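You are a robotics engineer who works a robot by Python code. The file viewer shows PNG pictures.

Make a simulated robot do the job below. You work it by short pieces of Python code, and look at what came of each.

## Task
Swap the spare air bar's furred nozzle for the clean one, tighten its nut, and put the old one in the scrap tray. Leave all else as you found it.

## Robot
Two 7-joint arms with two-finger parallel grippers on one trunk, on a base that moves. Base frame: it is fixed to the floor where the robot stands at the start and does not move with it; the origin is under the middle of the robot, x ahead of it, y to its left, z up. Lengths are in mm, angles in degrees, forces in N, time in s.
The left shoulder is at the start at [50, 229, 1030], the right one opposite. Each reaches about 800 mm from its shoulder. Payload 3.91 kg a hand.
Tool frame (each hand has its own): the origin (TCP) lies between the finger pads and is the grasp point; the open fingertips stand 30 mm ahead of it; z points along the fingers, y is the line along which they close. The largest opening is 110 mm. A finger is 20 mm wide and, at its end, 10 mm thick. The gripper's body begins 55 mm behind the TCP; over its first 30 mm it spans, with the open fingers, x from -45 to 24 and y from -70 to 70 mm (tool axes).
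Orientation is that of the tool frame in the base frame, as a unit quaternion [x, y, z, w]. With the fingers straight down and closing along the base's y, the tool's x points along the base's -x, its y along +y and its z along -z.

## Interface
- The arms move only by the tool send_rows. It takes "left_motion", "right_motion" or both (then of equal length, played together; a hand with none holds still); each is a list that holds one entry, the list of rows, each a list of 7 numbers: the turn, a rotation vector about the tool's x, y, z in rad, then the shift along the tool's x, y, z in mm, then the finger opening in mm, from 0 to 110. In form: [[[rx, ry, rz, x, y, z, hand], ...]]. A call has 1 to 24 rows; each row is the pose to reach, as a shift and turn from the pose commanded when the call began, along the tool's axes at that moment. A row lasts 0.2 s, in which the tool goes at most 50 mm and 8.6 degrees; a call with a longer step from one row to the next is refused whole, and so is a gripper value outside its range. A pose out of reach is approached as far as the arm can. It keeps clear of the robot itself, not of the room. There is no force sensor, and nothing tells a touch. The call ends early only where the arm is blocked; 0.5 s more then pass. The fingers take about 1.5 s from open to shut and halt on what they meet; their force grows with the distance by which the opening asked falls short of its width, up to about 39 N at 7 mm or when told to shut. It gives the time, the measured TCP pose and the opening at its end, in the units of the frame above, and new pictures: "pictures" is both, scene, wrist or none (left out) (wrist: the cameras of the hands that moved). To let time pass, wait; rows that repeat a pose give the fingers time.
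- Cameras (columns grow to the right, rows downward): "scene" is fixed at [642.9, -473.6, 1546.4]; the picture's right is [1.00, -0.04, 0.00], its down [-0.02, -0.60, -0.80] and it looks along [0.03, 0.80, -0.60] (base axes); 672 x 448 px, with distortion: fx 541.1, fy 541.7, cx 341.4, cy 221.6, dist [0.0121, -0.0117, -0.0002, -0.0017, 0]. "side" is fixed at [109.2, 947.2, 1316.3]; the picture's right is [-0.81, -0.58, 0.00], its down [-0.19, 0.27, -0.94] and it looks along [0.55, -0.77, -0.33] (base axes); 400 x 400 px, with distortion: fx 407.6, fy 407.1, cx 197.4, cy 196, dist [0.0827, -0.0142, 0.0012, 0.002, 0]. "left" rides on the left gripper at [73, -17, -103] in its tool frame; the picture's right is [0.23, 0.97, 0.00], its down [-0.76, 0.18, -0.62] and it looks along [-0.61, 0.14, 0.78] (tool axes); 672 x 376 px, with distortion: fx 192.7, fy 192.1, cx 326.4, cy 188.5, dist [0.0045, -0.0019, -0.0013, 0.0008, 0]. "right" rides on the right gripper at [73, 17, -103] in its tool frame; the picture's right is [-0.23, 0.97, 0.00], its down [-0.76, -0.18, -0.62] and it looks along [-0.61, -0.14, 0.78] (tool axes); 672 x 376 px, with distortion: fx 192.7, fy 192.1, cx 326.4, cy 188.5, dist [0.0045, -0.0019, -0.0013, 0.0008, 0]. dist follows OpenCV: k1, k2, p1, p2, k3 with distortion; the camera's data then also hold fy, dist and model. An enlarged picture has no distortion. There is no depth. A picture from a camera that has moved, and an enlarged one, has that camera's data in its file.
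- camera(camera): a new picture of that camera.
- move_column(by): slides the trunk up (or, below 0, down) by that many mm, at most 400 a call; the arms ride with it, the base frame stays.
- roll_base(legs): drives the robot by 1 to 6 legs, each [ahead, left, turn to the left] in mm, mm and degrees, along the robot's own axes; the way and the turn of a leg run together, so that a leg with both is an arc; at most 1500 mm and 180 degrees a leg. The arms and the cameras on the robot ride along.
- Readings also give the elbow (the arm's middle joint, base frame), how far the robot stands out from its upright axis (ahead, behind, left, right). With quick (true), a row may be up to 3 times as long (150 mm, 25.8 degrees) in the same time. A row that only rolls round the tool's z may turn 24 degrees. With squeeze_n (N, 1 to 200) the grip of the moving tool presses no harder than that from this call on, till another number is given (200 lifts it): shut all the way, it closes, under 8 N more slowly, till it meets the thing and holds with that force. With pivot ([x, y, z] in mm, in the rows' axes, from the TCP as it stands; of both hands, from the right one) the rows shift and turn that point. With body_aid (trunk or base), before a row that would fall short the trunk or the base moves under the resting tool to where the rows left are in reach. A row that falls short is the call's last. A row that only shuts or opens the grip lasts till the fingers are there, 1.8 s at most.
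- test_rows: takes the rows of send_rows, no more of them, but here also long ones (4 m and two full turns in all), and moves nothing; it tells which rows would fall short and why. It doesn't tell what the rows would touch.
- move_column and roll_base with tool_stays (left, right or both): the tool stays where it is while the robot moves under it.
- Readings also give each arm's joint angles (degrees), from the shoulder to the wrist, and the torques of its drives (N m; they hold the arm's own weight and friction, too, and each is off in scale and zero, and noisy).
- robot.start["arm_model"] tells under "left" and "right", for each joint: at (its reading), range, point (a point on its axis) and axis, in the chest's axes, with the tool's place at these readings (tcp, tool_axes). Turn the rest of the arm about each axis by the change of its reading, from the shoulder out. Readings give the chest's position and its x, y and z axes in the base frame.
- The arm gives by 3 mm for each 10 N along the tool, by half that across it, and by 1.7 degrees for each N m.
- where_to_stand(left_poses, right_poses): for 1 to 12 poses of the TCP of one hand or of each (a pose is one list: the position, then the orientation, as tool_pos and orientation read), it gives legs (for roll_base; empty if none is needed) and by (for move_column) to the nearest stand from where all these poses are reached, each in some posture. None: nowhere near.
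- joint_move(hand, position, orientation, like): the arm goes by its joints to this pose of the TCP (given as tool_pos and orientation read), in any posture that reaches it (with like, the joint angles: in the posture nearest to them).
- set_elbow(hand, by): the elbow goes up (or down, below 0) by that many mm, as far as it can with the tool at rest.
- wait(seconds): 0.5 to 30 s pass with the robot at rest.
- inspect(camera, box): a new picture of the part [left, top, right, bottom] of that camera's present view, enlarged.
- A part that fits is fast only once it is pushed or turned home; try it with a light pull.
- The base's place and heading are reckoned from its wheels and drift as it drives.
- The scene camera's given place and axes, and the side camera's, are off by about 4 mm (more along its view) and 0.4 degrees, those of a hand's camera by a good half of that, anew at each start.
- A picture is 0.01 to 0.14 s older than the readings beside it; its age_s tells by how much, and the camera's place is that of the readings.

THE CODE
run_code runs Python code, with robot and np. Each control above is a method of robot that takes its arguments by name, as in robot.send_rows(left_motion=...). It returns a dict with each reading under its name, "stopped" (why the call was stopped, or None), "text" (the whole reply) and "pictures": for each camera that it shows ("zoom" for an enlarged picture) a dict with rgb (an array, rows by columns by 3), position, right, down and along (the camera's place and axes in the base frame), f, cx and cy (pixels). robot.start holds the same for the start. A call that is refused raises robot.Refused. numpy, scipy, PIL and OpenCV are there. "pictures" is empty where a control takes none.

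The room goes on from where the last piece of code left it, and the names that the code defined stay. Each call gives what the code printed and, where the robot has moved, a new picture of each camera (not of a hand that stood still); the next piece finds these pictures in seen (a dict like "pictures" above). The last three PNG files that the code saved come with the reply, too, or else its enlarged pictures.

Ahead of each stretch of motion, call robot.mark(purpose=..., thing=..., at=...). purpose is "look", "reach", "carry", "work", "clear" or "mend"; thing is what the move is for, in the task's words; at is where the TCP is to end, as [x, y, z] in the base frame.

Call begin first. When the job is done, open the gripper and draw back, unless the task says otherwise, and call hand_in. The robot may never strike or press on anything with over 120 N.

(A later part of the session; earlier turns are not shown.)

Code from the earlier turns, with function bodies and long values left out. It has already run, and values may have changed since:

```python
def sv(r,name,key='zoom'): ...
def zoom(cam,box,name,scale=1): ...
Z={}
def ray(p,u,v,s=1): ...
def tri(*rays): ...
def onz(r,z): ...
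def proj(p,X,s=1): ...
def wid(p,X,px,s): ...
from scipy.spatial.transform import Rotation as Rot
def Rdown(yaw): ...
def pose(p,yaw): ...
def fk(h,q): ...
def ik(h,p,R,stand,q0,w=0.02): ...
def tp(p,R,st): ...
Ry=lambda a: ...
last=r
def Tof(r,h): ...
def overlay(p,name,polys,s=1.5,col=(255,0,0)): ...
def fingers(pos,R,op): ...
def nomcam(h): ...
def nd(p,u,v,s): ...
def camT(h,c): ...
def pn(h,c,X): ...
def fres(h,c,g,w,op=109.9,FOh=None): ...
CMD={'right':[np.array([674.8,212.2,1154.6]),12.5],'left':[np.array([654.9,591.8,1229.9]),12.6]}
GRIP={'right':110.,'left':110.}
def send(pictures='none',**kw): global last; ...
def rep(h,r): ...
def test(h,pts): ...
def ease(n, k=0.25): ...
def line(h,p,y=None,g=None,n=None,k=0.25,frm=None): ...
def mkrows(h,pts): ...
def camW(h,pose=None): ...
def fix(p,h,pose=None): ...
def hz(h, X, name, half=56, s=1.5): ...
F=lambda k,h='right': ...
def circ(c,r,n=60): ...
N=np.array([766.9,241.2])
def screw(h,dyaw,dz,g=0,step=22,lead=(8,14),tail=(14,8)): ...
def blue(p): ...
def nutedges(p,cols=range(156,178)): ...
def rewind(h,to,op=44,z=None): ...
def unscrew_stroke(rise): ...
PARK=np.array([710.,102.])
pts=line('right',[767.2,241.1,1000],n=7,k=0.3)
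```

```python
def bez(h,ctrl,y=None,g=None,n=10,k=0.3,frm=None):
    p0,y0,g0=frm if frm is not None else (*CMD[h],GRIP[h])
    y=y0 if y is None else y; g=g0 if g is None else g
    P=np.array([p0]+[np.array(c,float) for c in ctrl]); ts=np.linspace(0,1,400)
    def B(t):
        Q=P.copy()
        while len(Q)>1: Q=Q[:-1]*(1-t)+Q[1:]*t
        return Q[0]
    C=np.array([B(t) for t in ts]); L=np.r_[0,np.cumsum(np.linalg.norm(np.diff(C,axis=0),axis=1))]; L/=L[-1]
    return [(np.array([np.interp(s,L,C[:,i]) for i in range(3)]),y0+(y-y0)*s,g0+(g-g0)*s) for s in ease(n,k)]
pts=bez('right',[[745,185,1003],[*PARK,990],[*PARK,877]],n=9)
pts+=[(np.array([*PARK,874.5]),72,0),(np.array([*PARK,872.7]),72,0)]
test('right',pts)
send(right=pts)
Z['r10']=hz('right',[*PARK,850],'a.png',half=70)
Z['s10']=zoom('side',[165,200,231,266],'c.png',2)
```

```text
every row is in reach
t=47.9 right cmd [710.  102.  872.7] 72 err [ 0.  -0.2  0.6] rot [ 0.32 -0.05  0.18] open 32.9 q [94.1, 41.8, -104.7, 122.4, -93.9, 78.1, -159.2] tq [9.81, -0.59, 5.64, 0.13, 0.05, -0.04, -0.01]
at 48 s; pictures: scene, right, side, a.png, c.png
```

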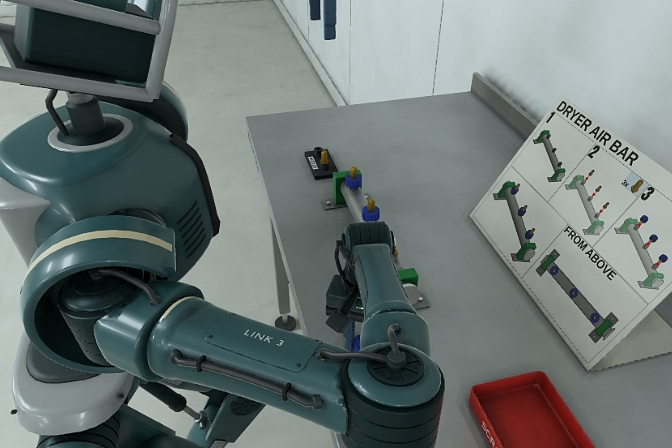

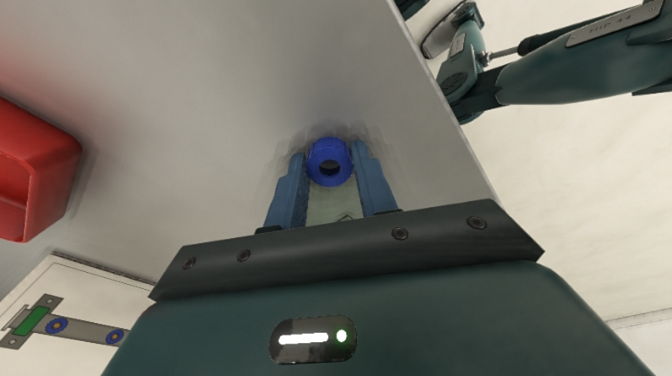

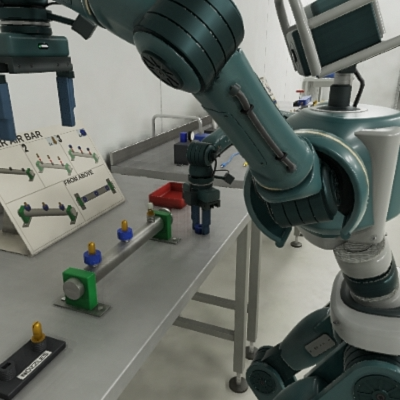

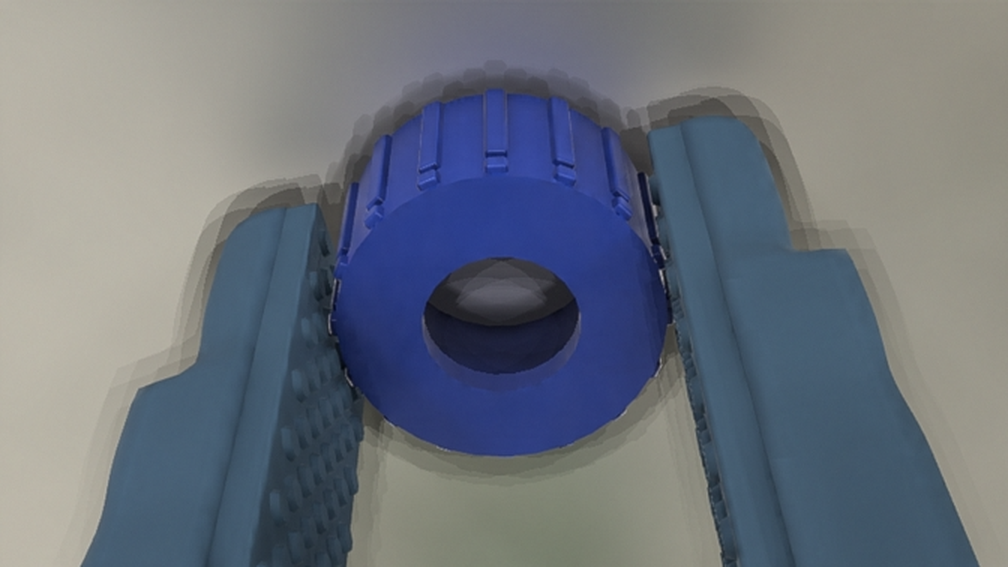

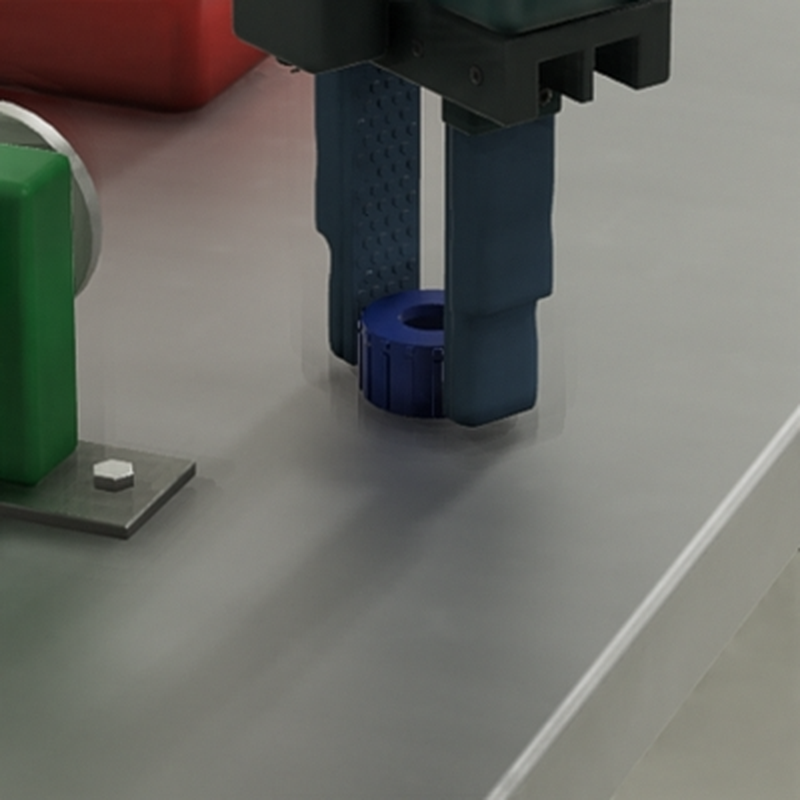

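```python
robot.mark(purpose='reach',thing='the furred nozzle',at=[767.1,241.3,966])
p0=CMD['right'][0].copy()
pts=[(p0,72,46)]
seg=bez('right',[[*PARK,985],[715,115,1005],[767.1,241.3,1050],[767.1,241.3,985]],y=20,g=34,n=12,k=0.2,frm=(p0,72,46))
# keep the fingers wide and unturned until they are above the nut
seg=[(p,y,46 if i<3 else g) for i,(p,y,g) in enumerate(seg)]
pts+=seg+[(np.array([767.1,241.3,z]),20,32) for z in (973,966)]+[(np.array([767.1,241.3,966]),20,0)]
for p in pts: print(p)
test('right',pts)
```

```text
(array([710. , 102. , 872.7]), 72, 46)
(array([710.02, 102.04, 881.98]), np.float64(70.18506493506493), 46)
(array([710.21, 102.53, 902.05]), np.float64(66.25974025974025), 46)
(array([711.1 , 104.76, 927.83]), np.float64(61.1948051948052), 46)
(array([713.4 , 110.46, 952.94]), np.float64(56.12987012987013), np.float64(42.33766233766234))
(array([717.98, 121.71, 975.71]), np.float64(51.06493506493507), np.float64(41.16883116883117))
(array([724.94, 138.74, 993.81]), np.float64(46.0), np.float64(40.0))
(array([ 733.48,  159.59, 1006.47]), np.float64(40.935064935064936), np.float64(38.83116883116883))
(array([ 742.87,  182.44, 1014.1 ]), np.float64(35.870129870129865), np.float64(37.66233766233766))
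(array([ 752.66,  206.25, 1016.28]), np.float64(30.8051948051948), np.float64(36.493506493506494))
(array([ 762.1 ,  229.16, 1009.71]), np.float64(25.740259740259738), np.float64(35.324675324675326))
(array([766.65, 240.2 , 994.18]), np.float64(21.814935064935064), np.float64(34.41883116883117))
(array([767.1, 241.3, 985. ]), np.float64(20.0), np.float64(34.0))
(array([767.1, 241.3, 973. ]), 20, 32)
(array([767.1, 241.3, 966. ]), 20, 32)
(array([767.1, 241.3, 966. ]), 20, 0)
every row is in reach
at 48 s; pictures: scene, side
```

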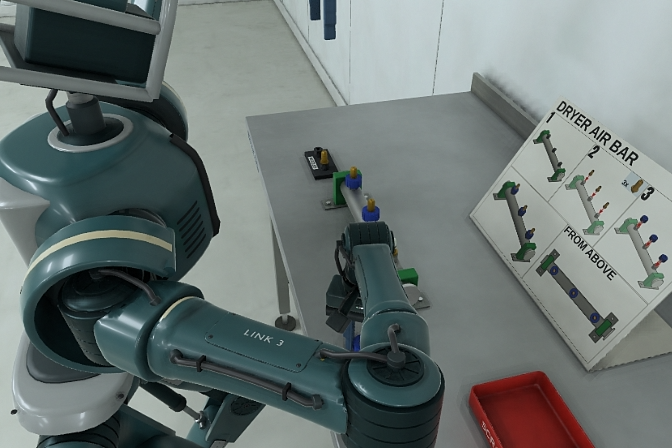

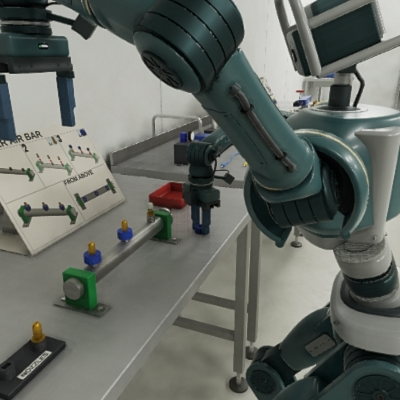

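```python
send(right=pts)
Z['r11']=hz('right',[*N,935],'a.png',half=70)
Z['s11']=zoom('side',[120,175,186,241],'b.png',2)
Z['s11n']=zoom('side',[165,200,231,266],'c.png',2)
```

```text
t=52.2 right cmd [767.1 241.3 966. ] 20 err [ 0.1  0.  -1.2] rot [0.09 0.13 0.04] open 12.7 q [104.0, 15.6, -99.1, 90.8, -76.4, 84.6, -113.8] tq [12.81, 0.17, 6.33, -1.37, 0.09, 0.03, -0.03]
at 52 s; pictures: scene, right, side, a.png, b.png, c.png
```

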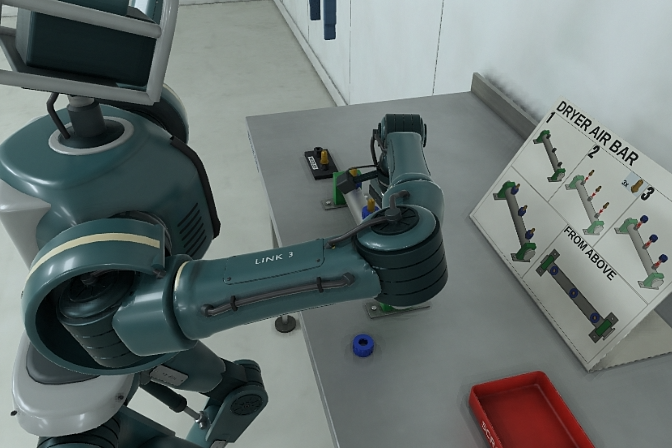

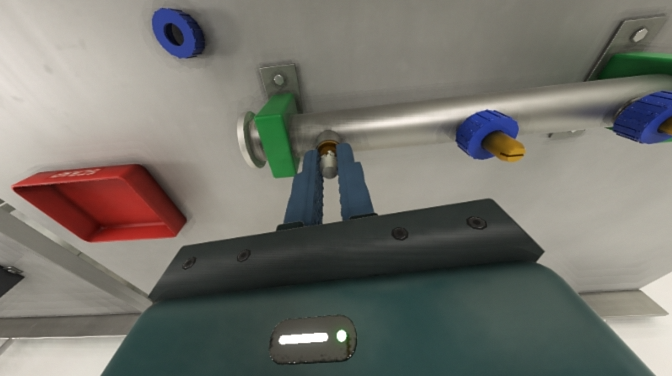

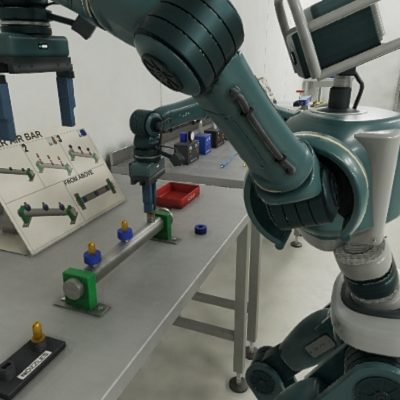

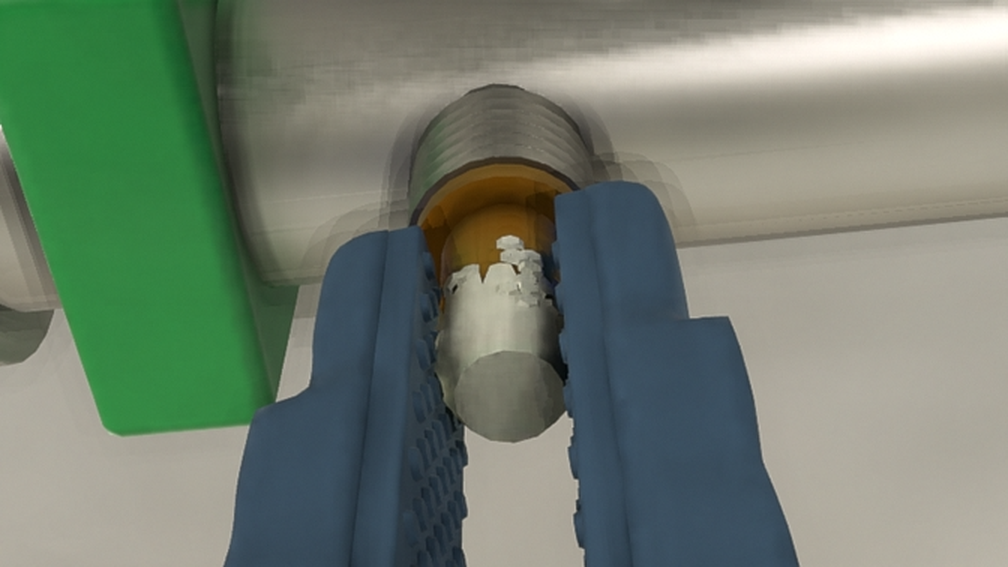

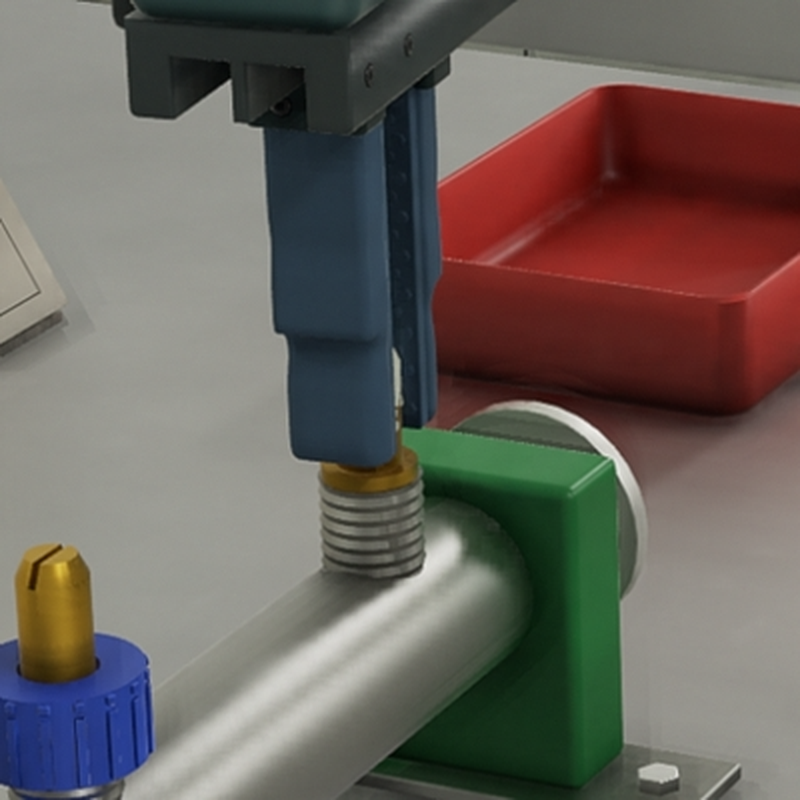

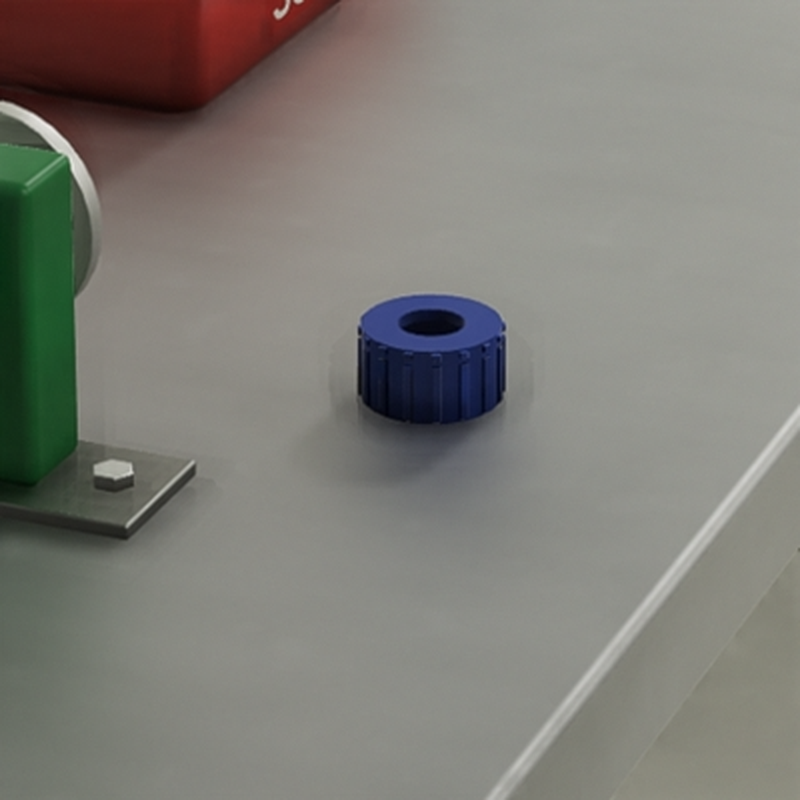

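```python
Z['c_nut']=zoom('scene',[325,320,405,374],'c.png',1.5)
robot.mark(purpose='carry',thing='the furred nozzle (to the scrap tray)',at=[930,-68,900])
send(right=[(np.array([767.1,241.3,z]),20,0) for z in (968,972,978,987,996)])
Z['r12']=hz('right',[*N,945],'a.png',half=70)
Z['s12']=zoom('side',[120,175,186,241],'b.png',2)
Z['r_tray']=hz('right',[930,-68,870],'c.png',half=110)
```

```text
t=53.6 right cmd [767.1 241.3 996. ] 20 err [ 0.5 -0.1  0.5] rot [0.09 0.13 0.04] open 12.7 q [106.4, 15.6, -96.9, 89.7, -74.0, 87.7, -114.5] tq [12.8, 0.56, 6.46, -1.75, 0.14, 0.1, -0.08]
at 54 s; pictures: scene, right, side, a.png, b.png, c.png
```

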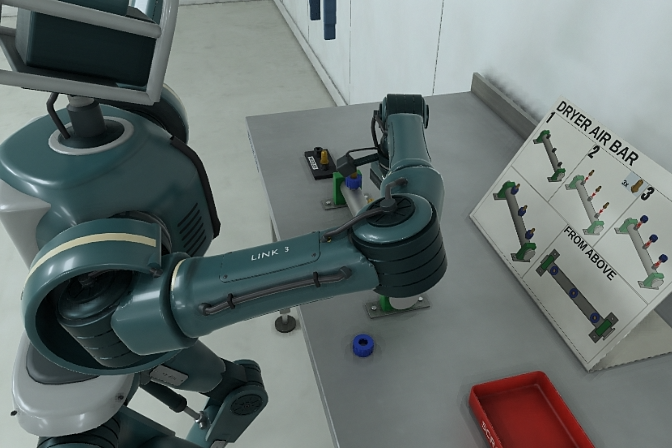

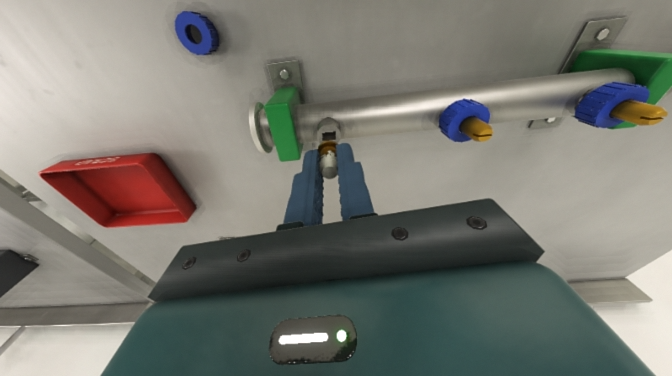

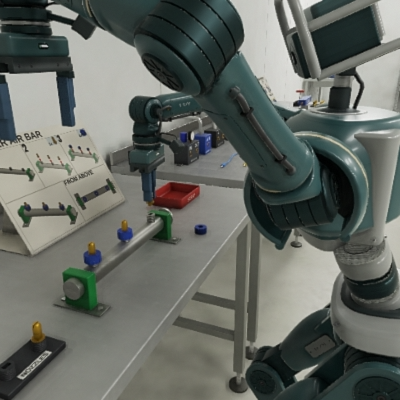

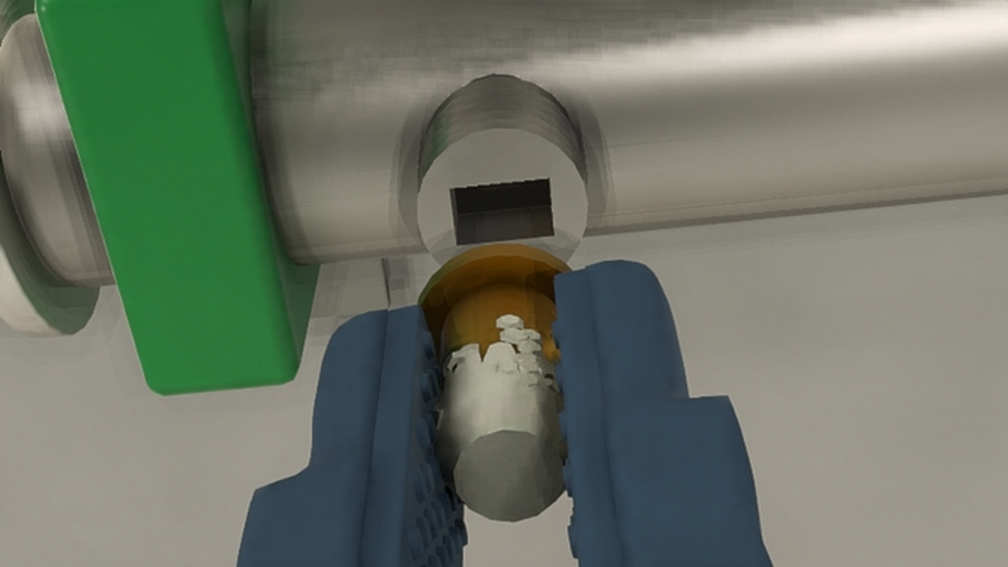

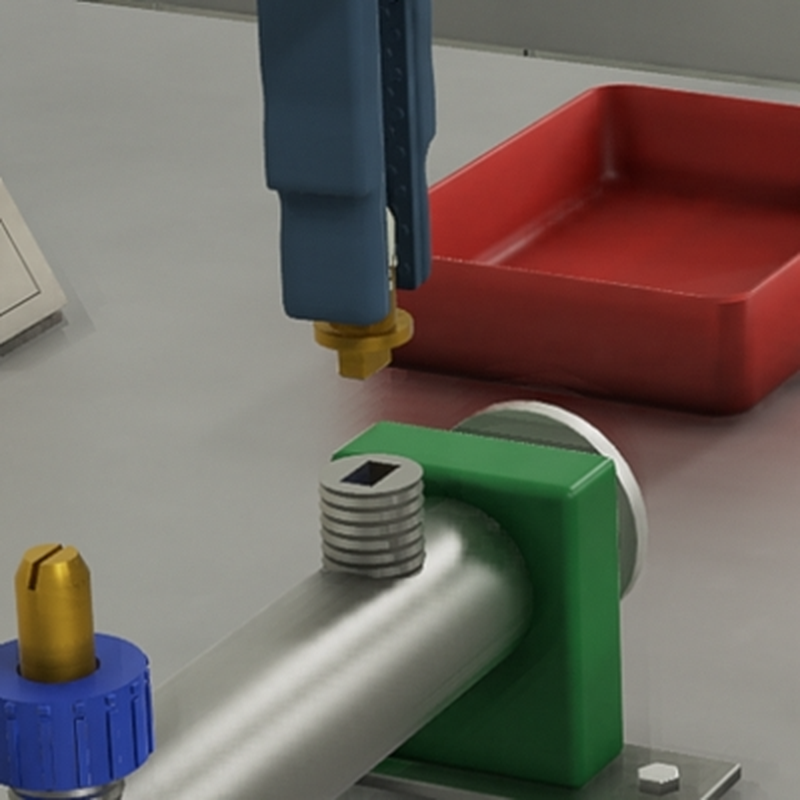

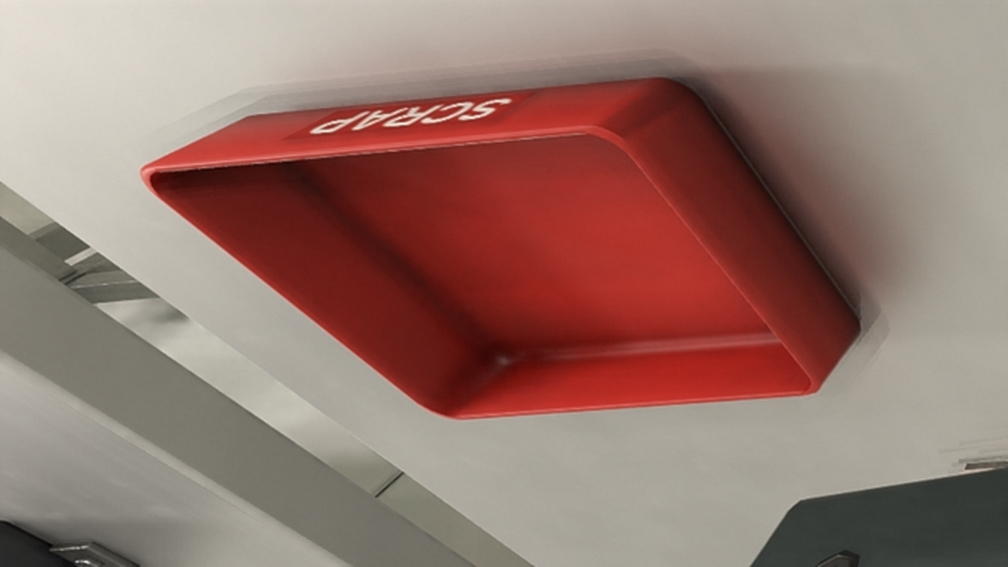

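```python
def rectinfo(p,uvs,z,s=1.5):
    c=np.array([onz(ray(p,u,v,s),z) for u,v in uvs])
    e=np.roll(c,-1,0)-c
    ang=(np.degrees(np.arctan2(e[:,1],e[:,0]))+45)%90-45
    print('centre',c.mean(0),'sides',np.linalg.norm(e,axis=1),'angles',ang); return c
rectinfo(F('r12'),[(450,188),(550,178),(554,236),(456,245)],926.8)
print(rectinfo(F('r_tray'),[(615,131),(818,393),(445,420),(138,170)],874))
print(tri(ray(F('r12'),502,212,1.5),ray(dict(Z['s12'],position=Z['s12']['position']+np.array([8.7,-0.3,-8.7])),371,474,2)))
```

```text
centre [766.35 241.06 926.8 ] sides [12.71  7.82 12.79  7.75] angles [12.8  12.33 12.47 11.75]
centre [932.09 -63.42 874.  ] sides [115.84 153.48 117.76 155.11] angles [10.87 12.75 11.68 12.02]
[[ 858.66    1.01  874.  ]
 [ 972.43   22.84  874.  ]
 [1006.29 -126.85  874.  ]
 [ 890.97 -150.7   874.  ]]
(array([766.53, 241.08, 926.64]), [0.13, 0.13])
at 54 s; pictures: none, as the robot has not moved
```

```python
T=np.array([928.,-60.])
pts=bez('right',[[800,180,1005],[*T,1010],[*T,895]],y=5,n=13,k=0.25)
pts+=[(np.array([*T,890.]),5,0)]
test('right',pts)
send(right=pts)
Z['r13']=hz('right',[*T,850],'a.png',half=100)
```

```text
every row is in reach
t=56.9 right cmd [928. -60. 890.] 5 err [0.9 0.1 0.2] rot [0.   0.   0.27] open 12.7 q [95.9, 49.6, -105.1, 76.7, -83.7, 80.6, -146.6] tq [12.91, -0.18, 6.39, -0.51, 0.08, 0.09, -0.05]
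at 57 s; pictures: scene, right, side, a.png
```

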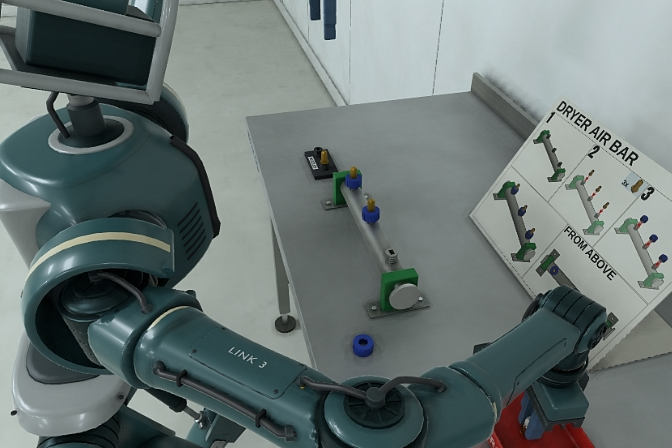

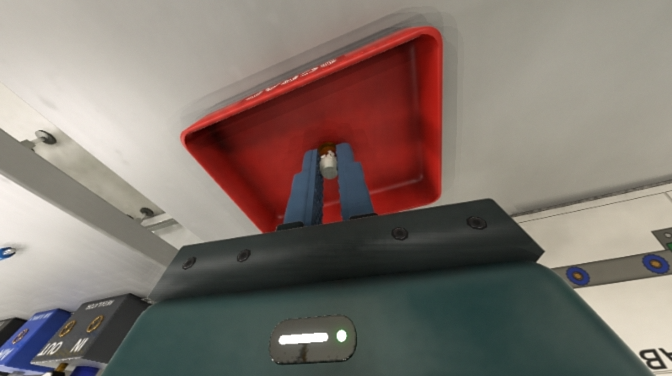

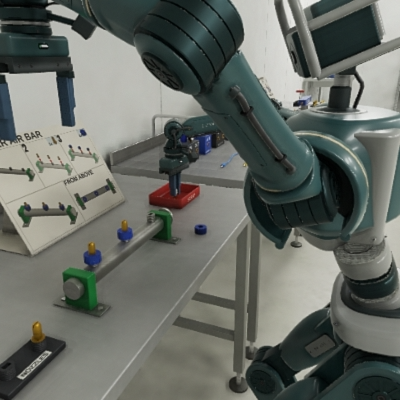

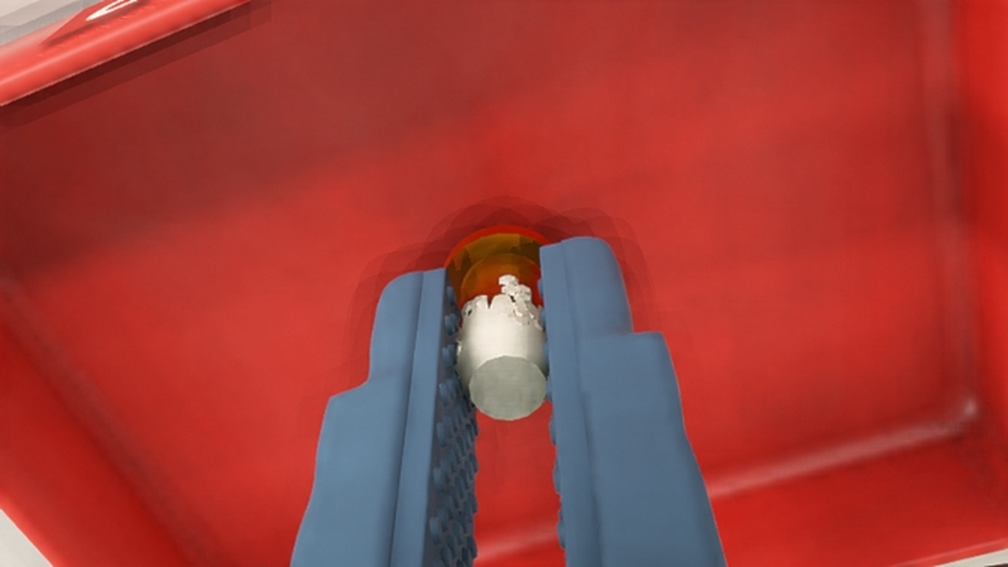

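```python
robot.mark(purpose='clear',thing='the furred nozzle',at=[905,-50,950])
p0=CMD['right'][0].copy()
pts=[(p0,5,50)]+bez('right',[[*T,940],[905,-50,950]],n=4,frm=(p0,5,50))
send(right=pts)
Z['r14']=hz('right',[*T,850],'a.png',half=100)
print(last['text'])
st=(*last['chest position'][:2],12.6,last['chest position'][2])
q0=np.array(last['left_joint angles'])
def fkw(h,q):
    a,b,P=fk(h,q); Rb=Rot.from_euler('z',st[2],degrees=True); o=np.array([st[0],st[1],st[3]])
    return Rb.apply(a)+o, Rb.apply(b[:,2]), Rb.apply(P[3])+o
for seed in ([95,70,-85,95,90,-98,26],[70,75,-70,95,95,-95,20],[110,65,-105,95,100,-90,20]):
    q1,e,el=ik('left',[650,640,1010],Rdown(12.5),st,seed); print(np.round(q1),e,el)
    for s in np.linspace(0,1,7): print('   ',*fkw('left',q0+(q1-q0)*s))
```

```text
t=59.0 right cmd [905. -50. 950.] 5.0 err [-0.1 -0.1  1.8] rot [0.   0.   0.27] open 50.5 q [103.3, 52.1, -104.3, 83.9, -81.5, 87.1, -142.1] tq [11.31, -2.08, 6.28, -1.09, 0.17, 0.11, -0.08]
time: 59.0
left_tool_pos: [655.9, 591.6, 1230.2]
left_orientation: [-0.11, 0.994, 0.0, 0.0]
left_opening: 109.9
left_joint angles: [-18.9, 136.4, 38.2, 79.5, 132.2, -105.7, 19.1]
left_joint torques: [6.73, 8.87, 2.6, -2.21, 0.02, 0.06, 0.1]
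left_elbow: [369.3, 607.9, 1324.1]
right_tool_pos: [904.9, -50.1, 951.8]
right_orientation: [-0.046, 0.999, 0.0, 0.0]
right_opening: 50.5
right_joint angles: [103.3, 52.1, -104.3, 83.9, -81.5, 87.1, -142.1]
right_joint torques: [11.31, -2.08, 6.28, -1.09, 0.17, 0.11, -0.08]
right_elbow: [674.1, -242.1, 1151.1]
right joints allow a turn about the tool's z of: [310.0, -30.0]
trunk travel left (down, up): [-330.0, 173.0]
robot x, y, heading: [329.2, 153.7, 12.6]
stands out: [566.0, 295.0, 505.0, 528.0]
chest position: [326.6, 155.9, 1110.5]
chest axes: [[0.976, 0.218, 0.0], [-0.218, 0.976, 0.0], [0.0, 0.0, 1.0]]
[  98.   74.  -83.  101.   95. -104.   28.] 0.0010299497448533318 [ 364.13  698.09 1127.24]
    [ 654.03  592.39 1230.2 ] [ 0.  0. -1.] [ 368.98  609.93 1325.86]
    [ 575.85  689.24 1217.51] [ 0.07  0.   -1.  ] [ 288.36  635.48 1297.65]
    [ 520.17  743.22 1160.76] [ 0.1  -0.07 -0.99] [ 238.43  657.94 1242.06]
    [ 511.9   753.71 1086.98] [ 0.1  -0.17 -0.98] [ 228.39  677.43 1178.69]
    [ 546.67  729.16 1028.61] [ 0.07 -0.22 -0.97] [ 255.83  692.5  1128.94]
    [ 600.65  684.87 1003.19] [ 0.02 -0.17 -0.98] [ 307.61  700.45 1109.45]
    [ 650.  640. 1010.] [-0. -0. -1.] [ 364.13  698.09 1127.24]
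[  83.   72.  -65.  101.   91. -108.   28.] 0.0018794236501748888 [ 370.71  697.59 1104.78]
    [ 654.03  592.39 1230.2 ] [ 0.  0. -1.] [ 368.98  609.93 1325.86]
    [ 582.27  683.39 1216.2 ] [ 0.05  0.01 -1.  ] [ 296.    637.29 1296.61]
    [ 529.84  736.16 1164.45] [ 0.07 -0.05 -1.  ] [ 249.8   660.56 1243.72]
    [ 517.65  750.25 1096.37] [ 0.07 -0.13 -0.99] [ 238.44  679.71 1182.48]
    [ 545.29  731.57 1038.64] [ 0.04 -0.18 -0.98] [ 261.56  693.69 1130.12]
    [ 596.19  690.48 1008.75] [ 0.01 -0.14 -0.99] [ 310.49  700.47 1101.4 ]
    [ 650.  640. 1010.] [ 0. -0. -1.] [ 370.71  697.59 1104.78]
[ 115.   73. -104.  101.   99.  -99.   27.] 0.001530683079361467 [ 358.71  696.44 1151.49]
    [ 654.03  592.39 1230.2 ] [ 0.  0. -1.] [ 368.98  609.93 1325.86]
    [ 568.01  696.48 1217.64] [ 0.08 -0.   -1.  ] [ 279.41  634.34 1297.15]
    [ 509.98  750.81 1152.81] [ 0.13 -0.1  -0.99] [ 226.35  656.53 1236.26]
    [ 509.33  754.89 1071.84] [ 0.14 -0.22 -0.97] [ 220.27  676.64 1169.28]
    [ 553.9   721.61 1014.55] [ 0.1  -0.28 -0.95] [ 254.86  692.56 1123.32]
    [609.63 674.15 996.1 ] [ 0.04 -0.21 -0.98] [ 309.8   700.51 1116.4 ]
    [ 650.  640. 1010.] [-0. -0. -1.] [ 358.71  696.44 1151.49]
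at 59 s; pictures: scene, right, side, a.png
```

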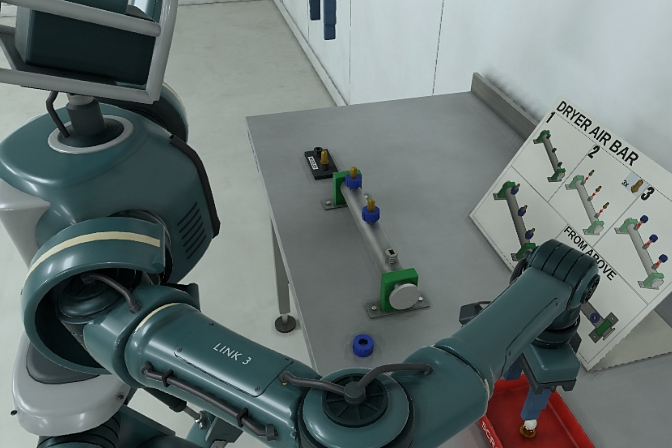

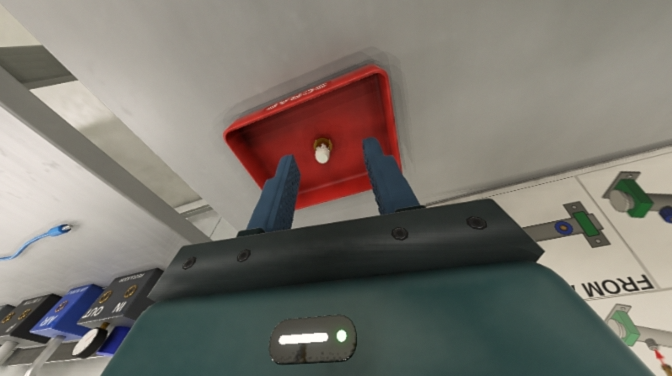

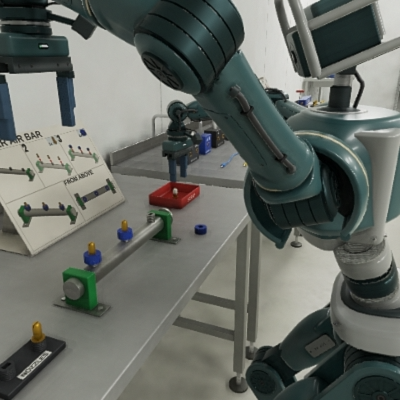

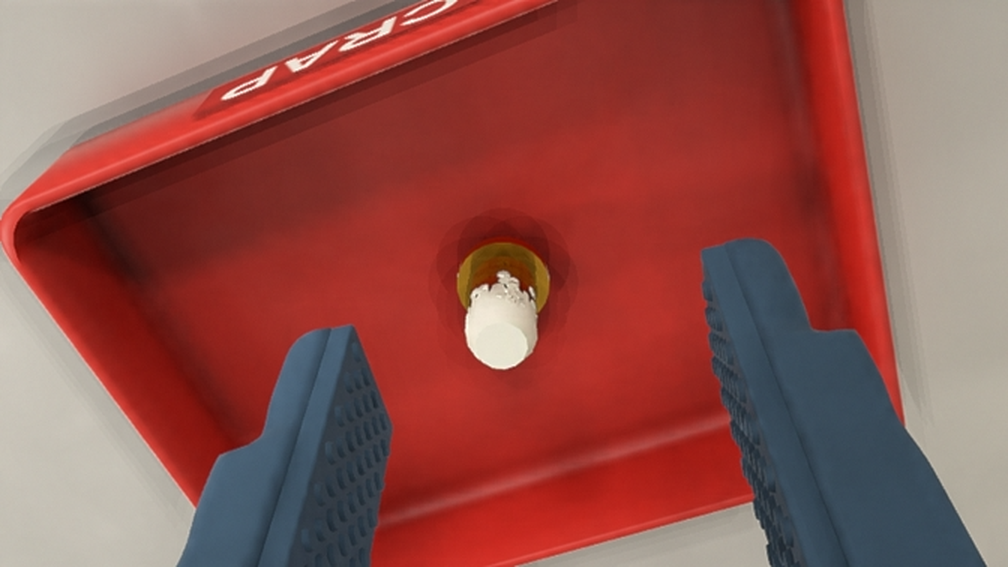

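```python
test('left',[([653.5,644,1000],12.5,40),([653.5,644,910],12.5,40),([653.5,644,1030],12.5,0),([700,440,1040],12.5,0),([766.4,241.1,1000],12.5,0),([766.4,241.1,966],12.5,0)])
Z['c_slot']=zoom('scene',[352,225,432,280],'a.png',1.5)
```

```text
left hand would fall short: row 5, 6 (row 5: joint 1, 2 at its end (1 is at the shoulder); short by 130.0 mm and 0.0 degrees; another posture of the arm reaches the last pose; with body_aid the robot looks for a place from which the rows are in reach)
at 59 s; pictures: scene, side, a.png
```

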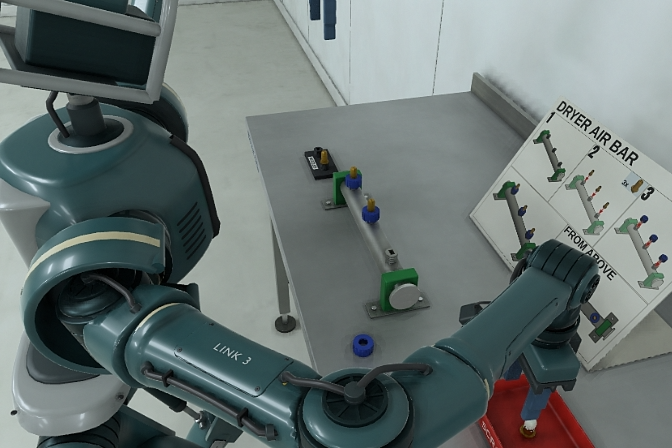

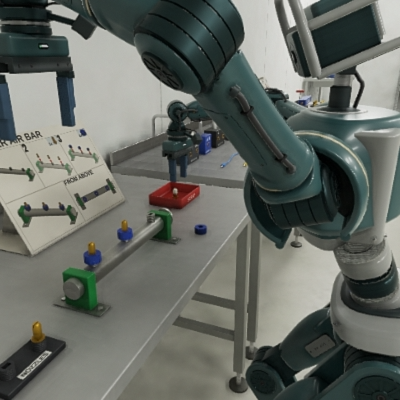

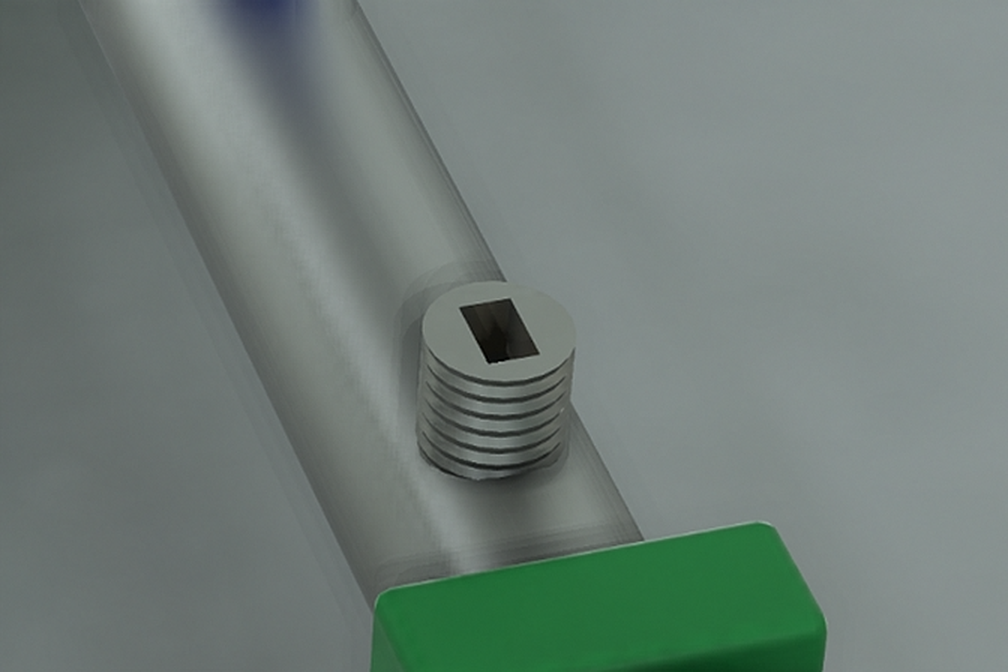

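```python
Z['l_new']=dict(Z['l_new']); Z['l_new']['pose']=(CMD['left'][0].copy(),CMD['left'][1])
robot.mark(purpose='reach',thing='the clean nozzle',at=[653.5,644,909])
r=robot.joint_move(hand='left',position=[652,643,1005],orientation=[float(x) for x in Rdown(12.5).as_quat()],like=[95,74,-82,101,95,-103,28])
last=r; CMD['left']=[np.array([652.,643,1005]),12.5]; rep('left',r); print(r['stopped'])
Z['l1']=hz('left',[653.5,644,890],'a.png',half=56)
print(proj(F('l1','left'),[653.7,644,899],1.5))
```

```text
t=63.5 left cmd [ 652.  643. 1005.] 12.5 err [-0.5  0.3 -1. ] rot [ 0.01 -0.11 -0.1 ] open 109.9 q [84.4, 73.3, -69.0, 100.6, 91.4, -105.6, 27.1] tq [7.58, 0.99, 3.96, -0.03, 0.02, 0.11, 0.15]
None
[499.71 309.09]
at 63 s; pictures: scene, left, side, a.png
```

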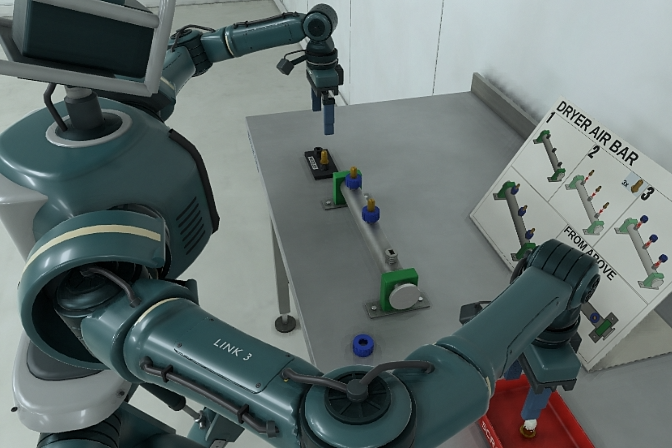

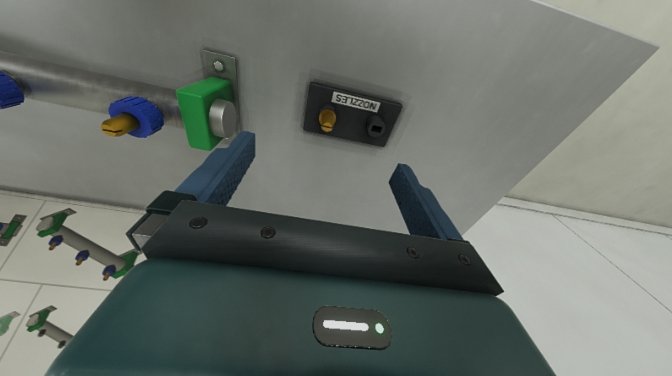

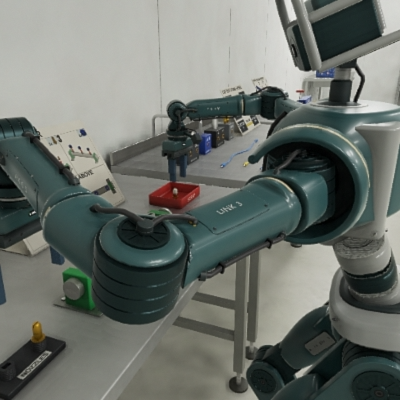

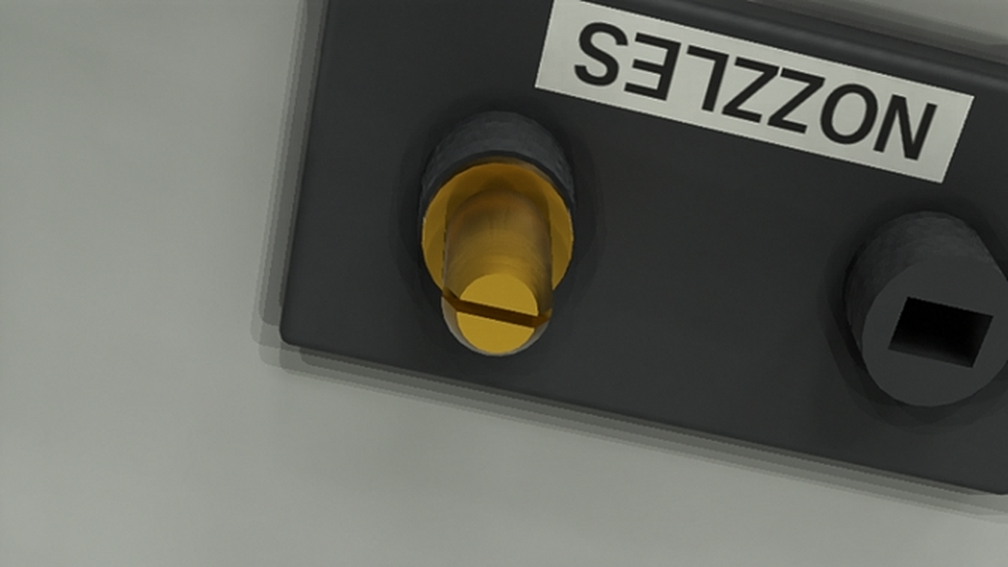

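```python
FL=lambda k: F(k,'left')
print(tri(ray(FL('l1'),497,312,1.5),ray(FL('l_new'),406,318,1.5)), onz(ray(FL('l1'),497,312,1.5),898.8))
rectinfo(FL('l1'),[(907,296),(993,316),(974,367),(889,347)],869.8)
send(left=line('left',[653.9,643.7,938],12.5,34,n=6))
Z['l2']=hz('left',[653.7,644,888],'a.png',half=56)
Z['cl2']=zoom('scene',[290,125,370,185],'b.png',1.5)
Z['sl2']=zoom('side',[0,290,80,370],'c.png',2)
print(proj(FL('l2'),[653.9,643.7,898.8],1.5))
```

```text
(array([653.54, 643.58, 900.86]), [0.04, 0.04]) [654.24 643.89 898.8 ]
centre [639.86 706.18 869.8 ] sides [12.75  7.53 12.85  7.44] angles [12.66 15.01 12.28 14.22]
t=65.1 left cmd [653.9 643.7 938. ] 12.5 err [ 0.7 -0.6 -1.1] rot [-0.13  0.1  -0.1 ] open 33.9 q [76.6, 74.4, -71.7, 101.8, 87.7, -96.1, 26.6] tq [6.59, 3.54, 3.77, 0.35, -0.03, 0.09, 0.09]
[500.17 334.54]
at 65 s; pictures: scene, left, side, a.png, b.png, c.png
```

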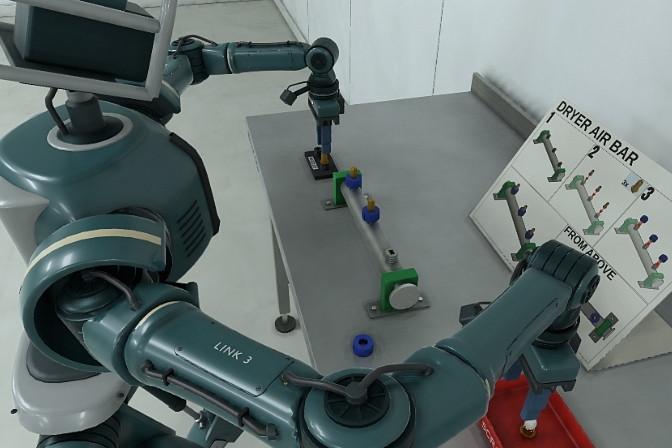

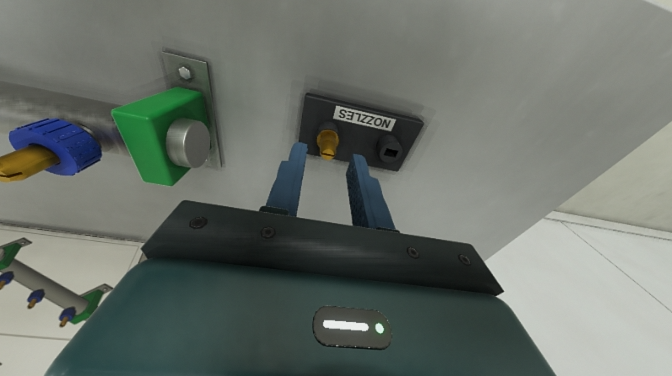

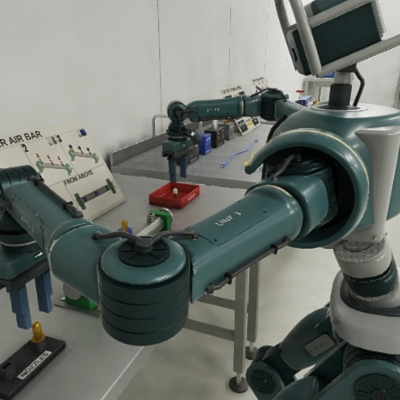

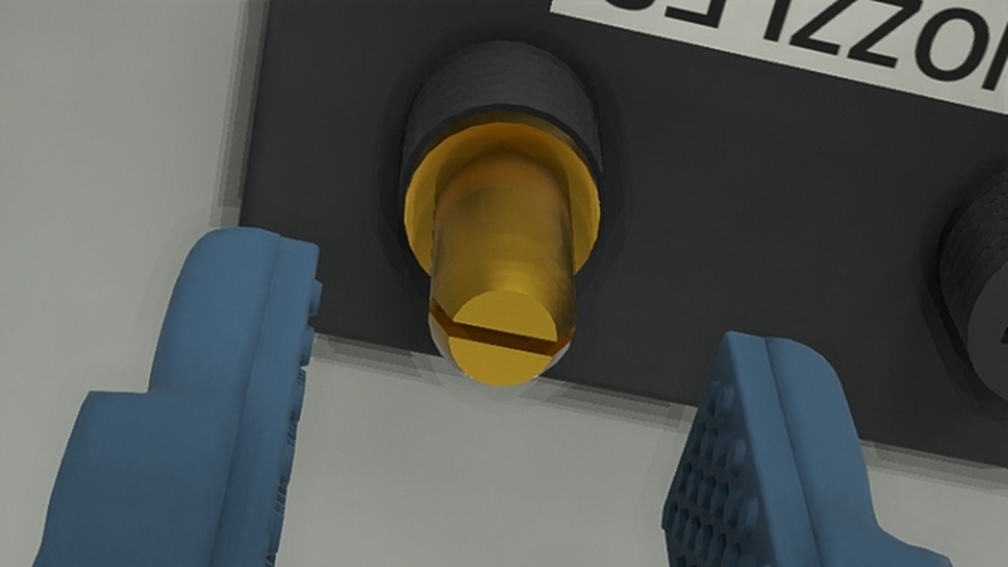

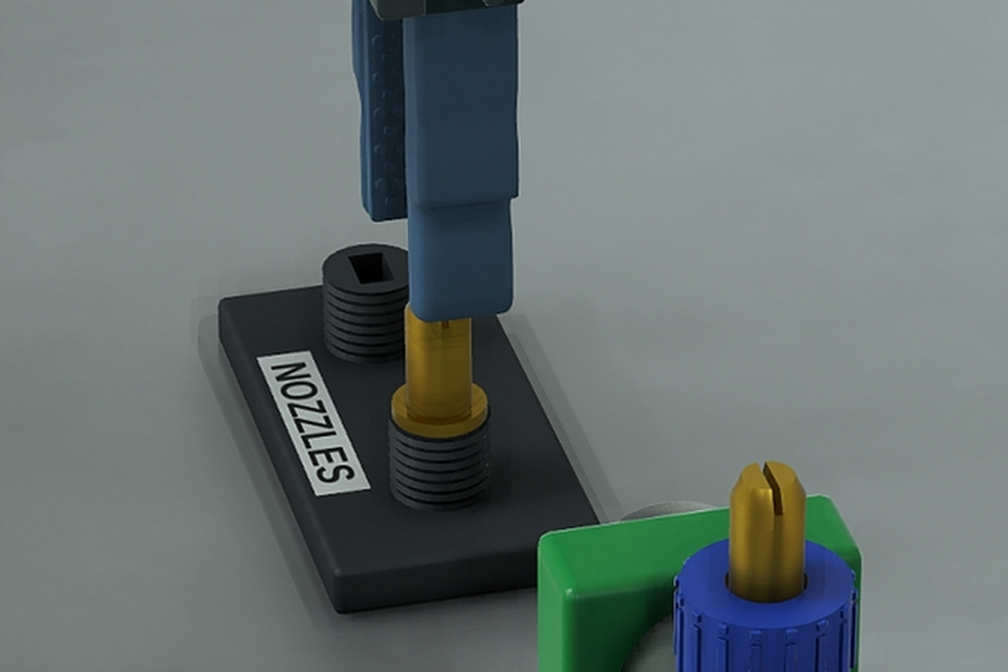

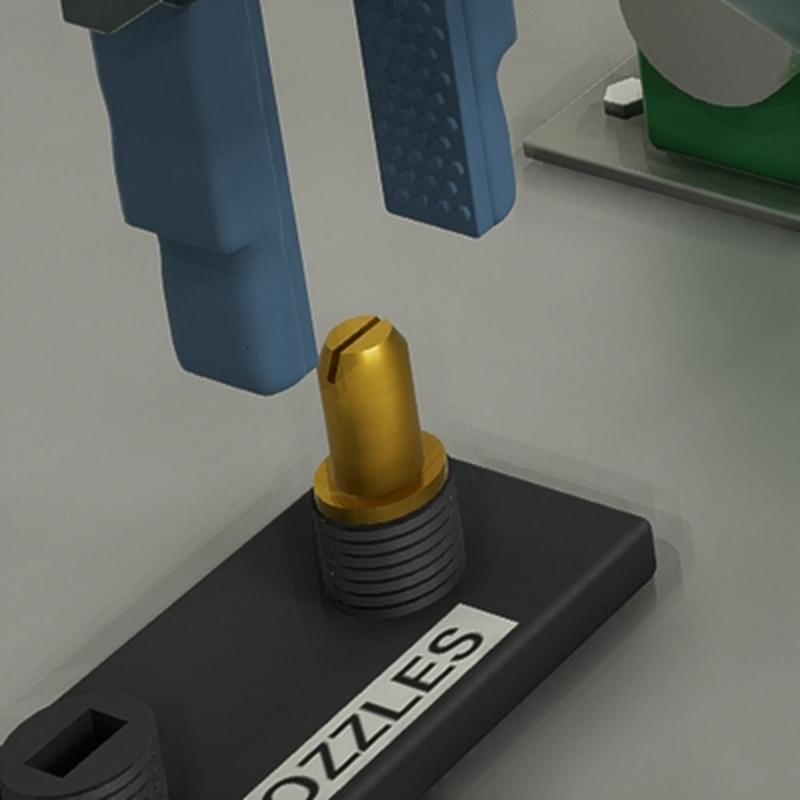

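```python
X,e=tri(ray(FL('l2'),503,338,1.5),ray(FL('l1'),497,312,1.5),ray(FL('l_new'),406,318,1.5)); print(X,e)
for z in (898.8,899.8): print(onz(ray(FL('l2'),503,338,1.5),z))
a=onz(ray(FL('l2'),452,319,1.5),899);b=onz(ray(FL('l2'),557,342,1.5),899); print(np.degrees(np.arctan2(*(b-a)[1::-1]))-90)
a=onz(ray(FL('l2'),449,335,1.5),899);b=onz(ray(FL('l2'),553,357,1.5),899); print(np.degrees(np.arctan2(*(b-a)[1::-1]))-90)
# the far finger's corner in both fixed cameras
print(tri(ray(Z['cl2'],373,221,1.5),ray(Z['sl2'],316,368,2)), tri(ray(Z['c_new'],386,143,1.5),ray(Z['s_new'],354,137,2)))
print(CMD['left'][0]+Rdown(12.5).apply([9.7,17.4,30]))
```

```text
[653.78 643.82 899.7 ] [0.11, 0.17, 0.05]
[654.11 644.09 898.8 ]
[653.62 643.85 899.8 ]
11.747885319531719
12.11811377465601
(array([630.86, 659.28, 916.36]), [2.03, 2.03]) (array([644.34, 643.94, 907.64]), [1.84, 1.84])
[640.66 658.59 908.  ]
at 65 s; pictures: none, as the robot has not moved
```

```python
C=np.array([653.9,643.7])
pts=line('left',[*C,909.5],12.5,28,n=4)
pts+=[(pts[-1][0],12.5,0)]
send(left=pts)
Z['l3']=hz('left',[*C,888],'a.png',half=56)
print(last['left_opening'])
if 10<last['left_opening']<16:
    robot.mark(purpose='carry',thing='the clean nozzle',at=[766.4,241.1,966.5])
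    send(left=[(np.array([*C,z]),12.5,0) for z in (912,917,925,938)])
    Z['l4']=hz('left',[*C,910],'b.png',half=56)
    Z['sl4']=zoom('side',[0,290,80,370],'c.png',2)
```

```text
t=67.0 left cmd [653.9 643.7 909.5] 12.5 err [0.8 0.3 1.1] rot [-0.13  0.1  -0.1 ] open 12.3 q [73.4, 74.4, -72.9, 101.7, 86.1, -92.1, 26.4] tq [6.97, 4.25, 3.84, 0.31, -0.01, 0.03, 0.1]
12.3
t=68.4 left cmd [653.9 643.7 938. ] 12.5 err [2.3 1.6 0. ] rot [-0.13  0.1  -0.1 ] open 12.3 q [76.0, 74.1, -70.8, 101.5, 87.6, -96.4, 26.5] tq [6.61, 4.29, 3.77, 0.65, -0.01, 0.11, 0.1]
at 68 s; pictures: scene, left, side, a.png, b.png, c.png
```

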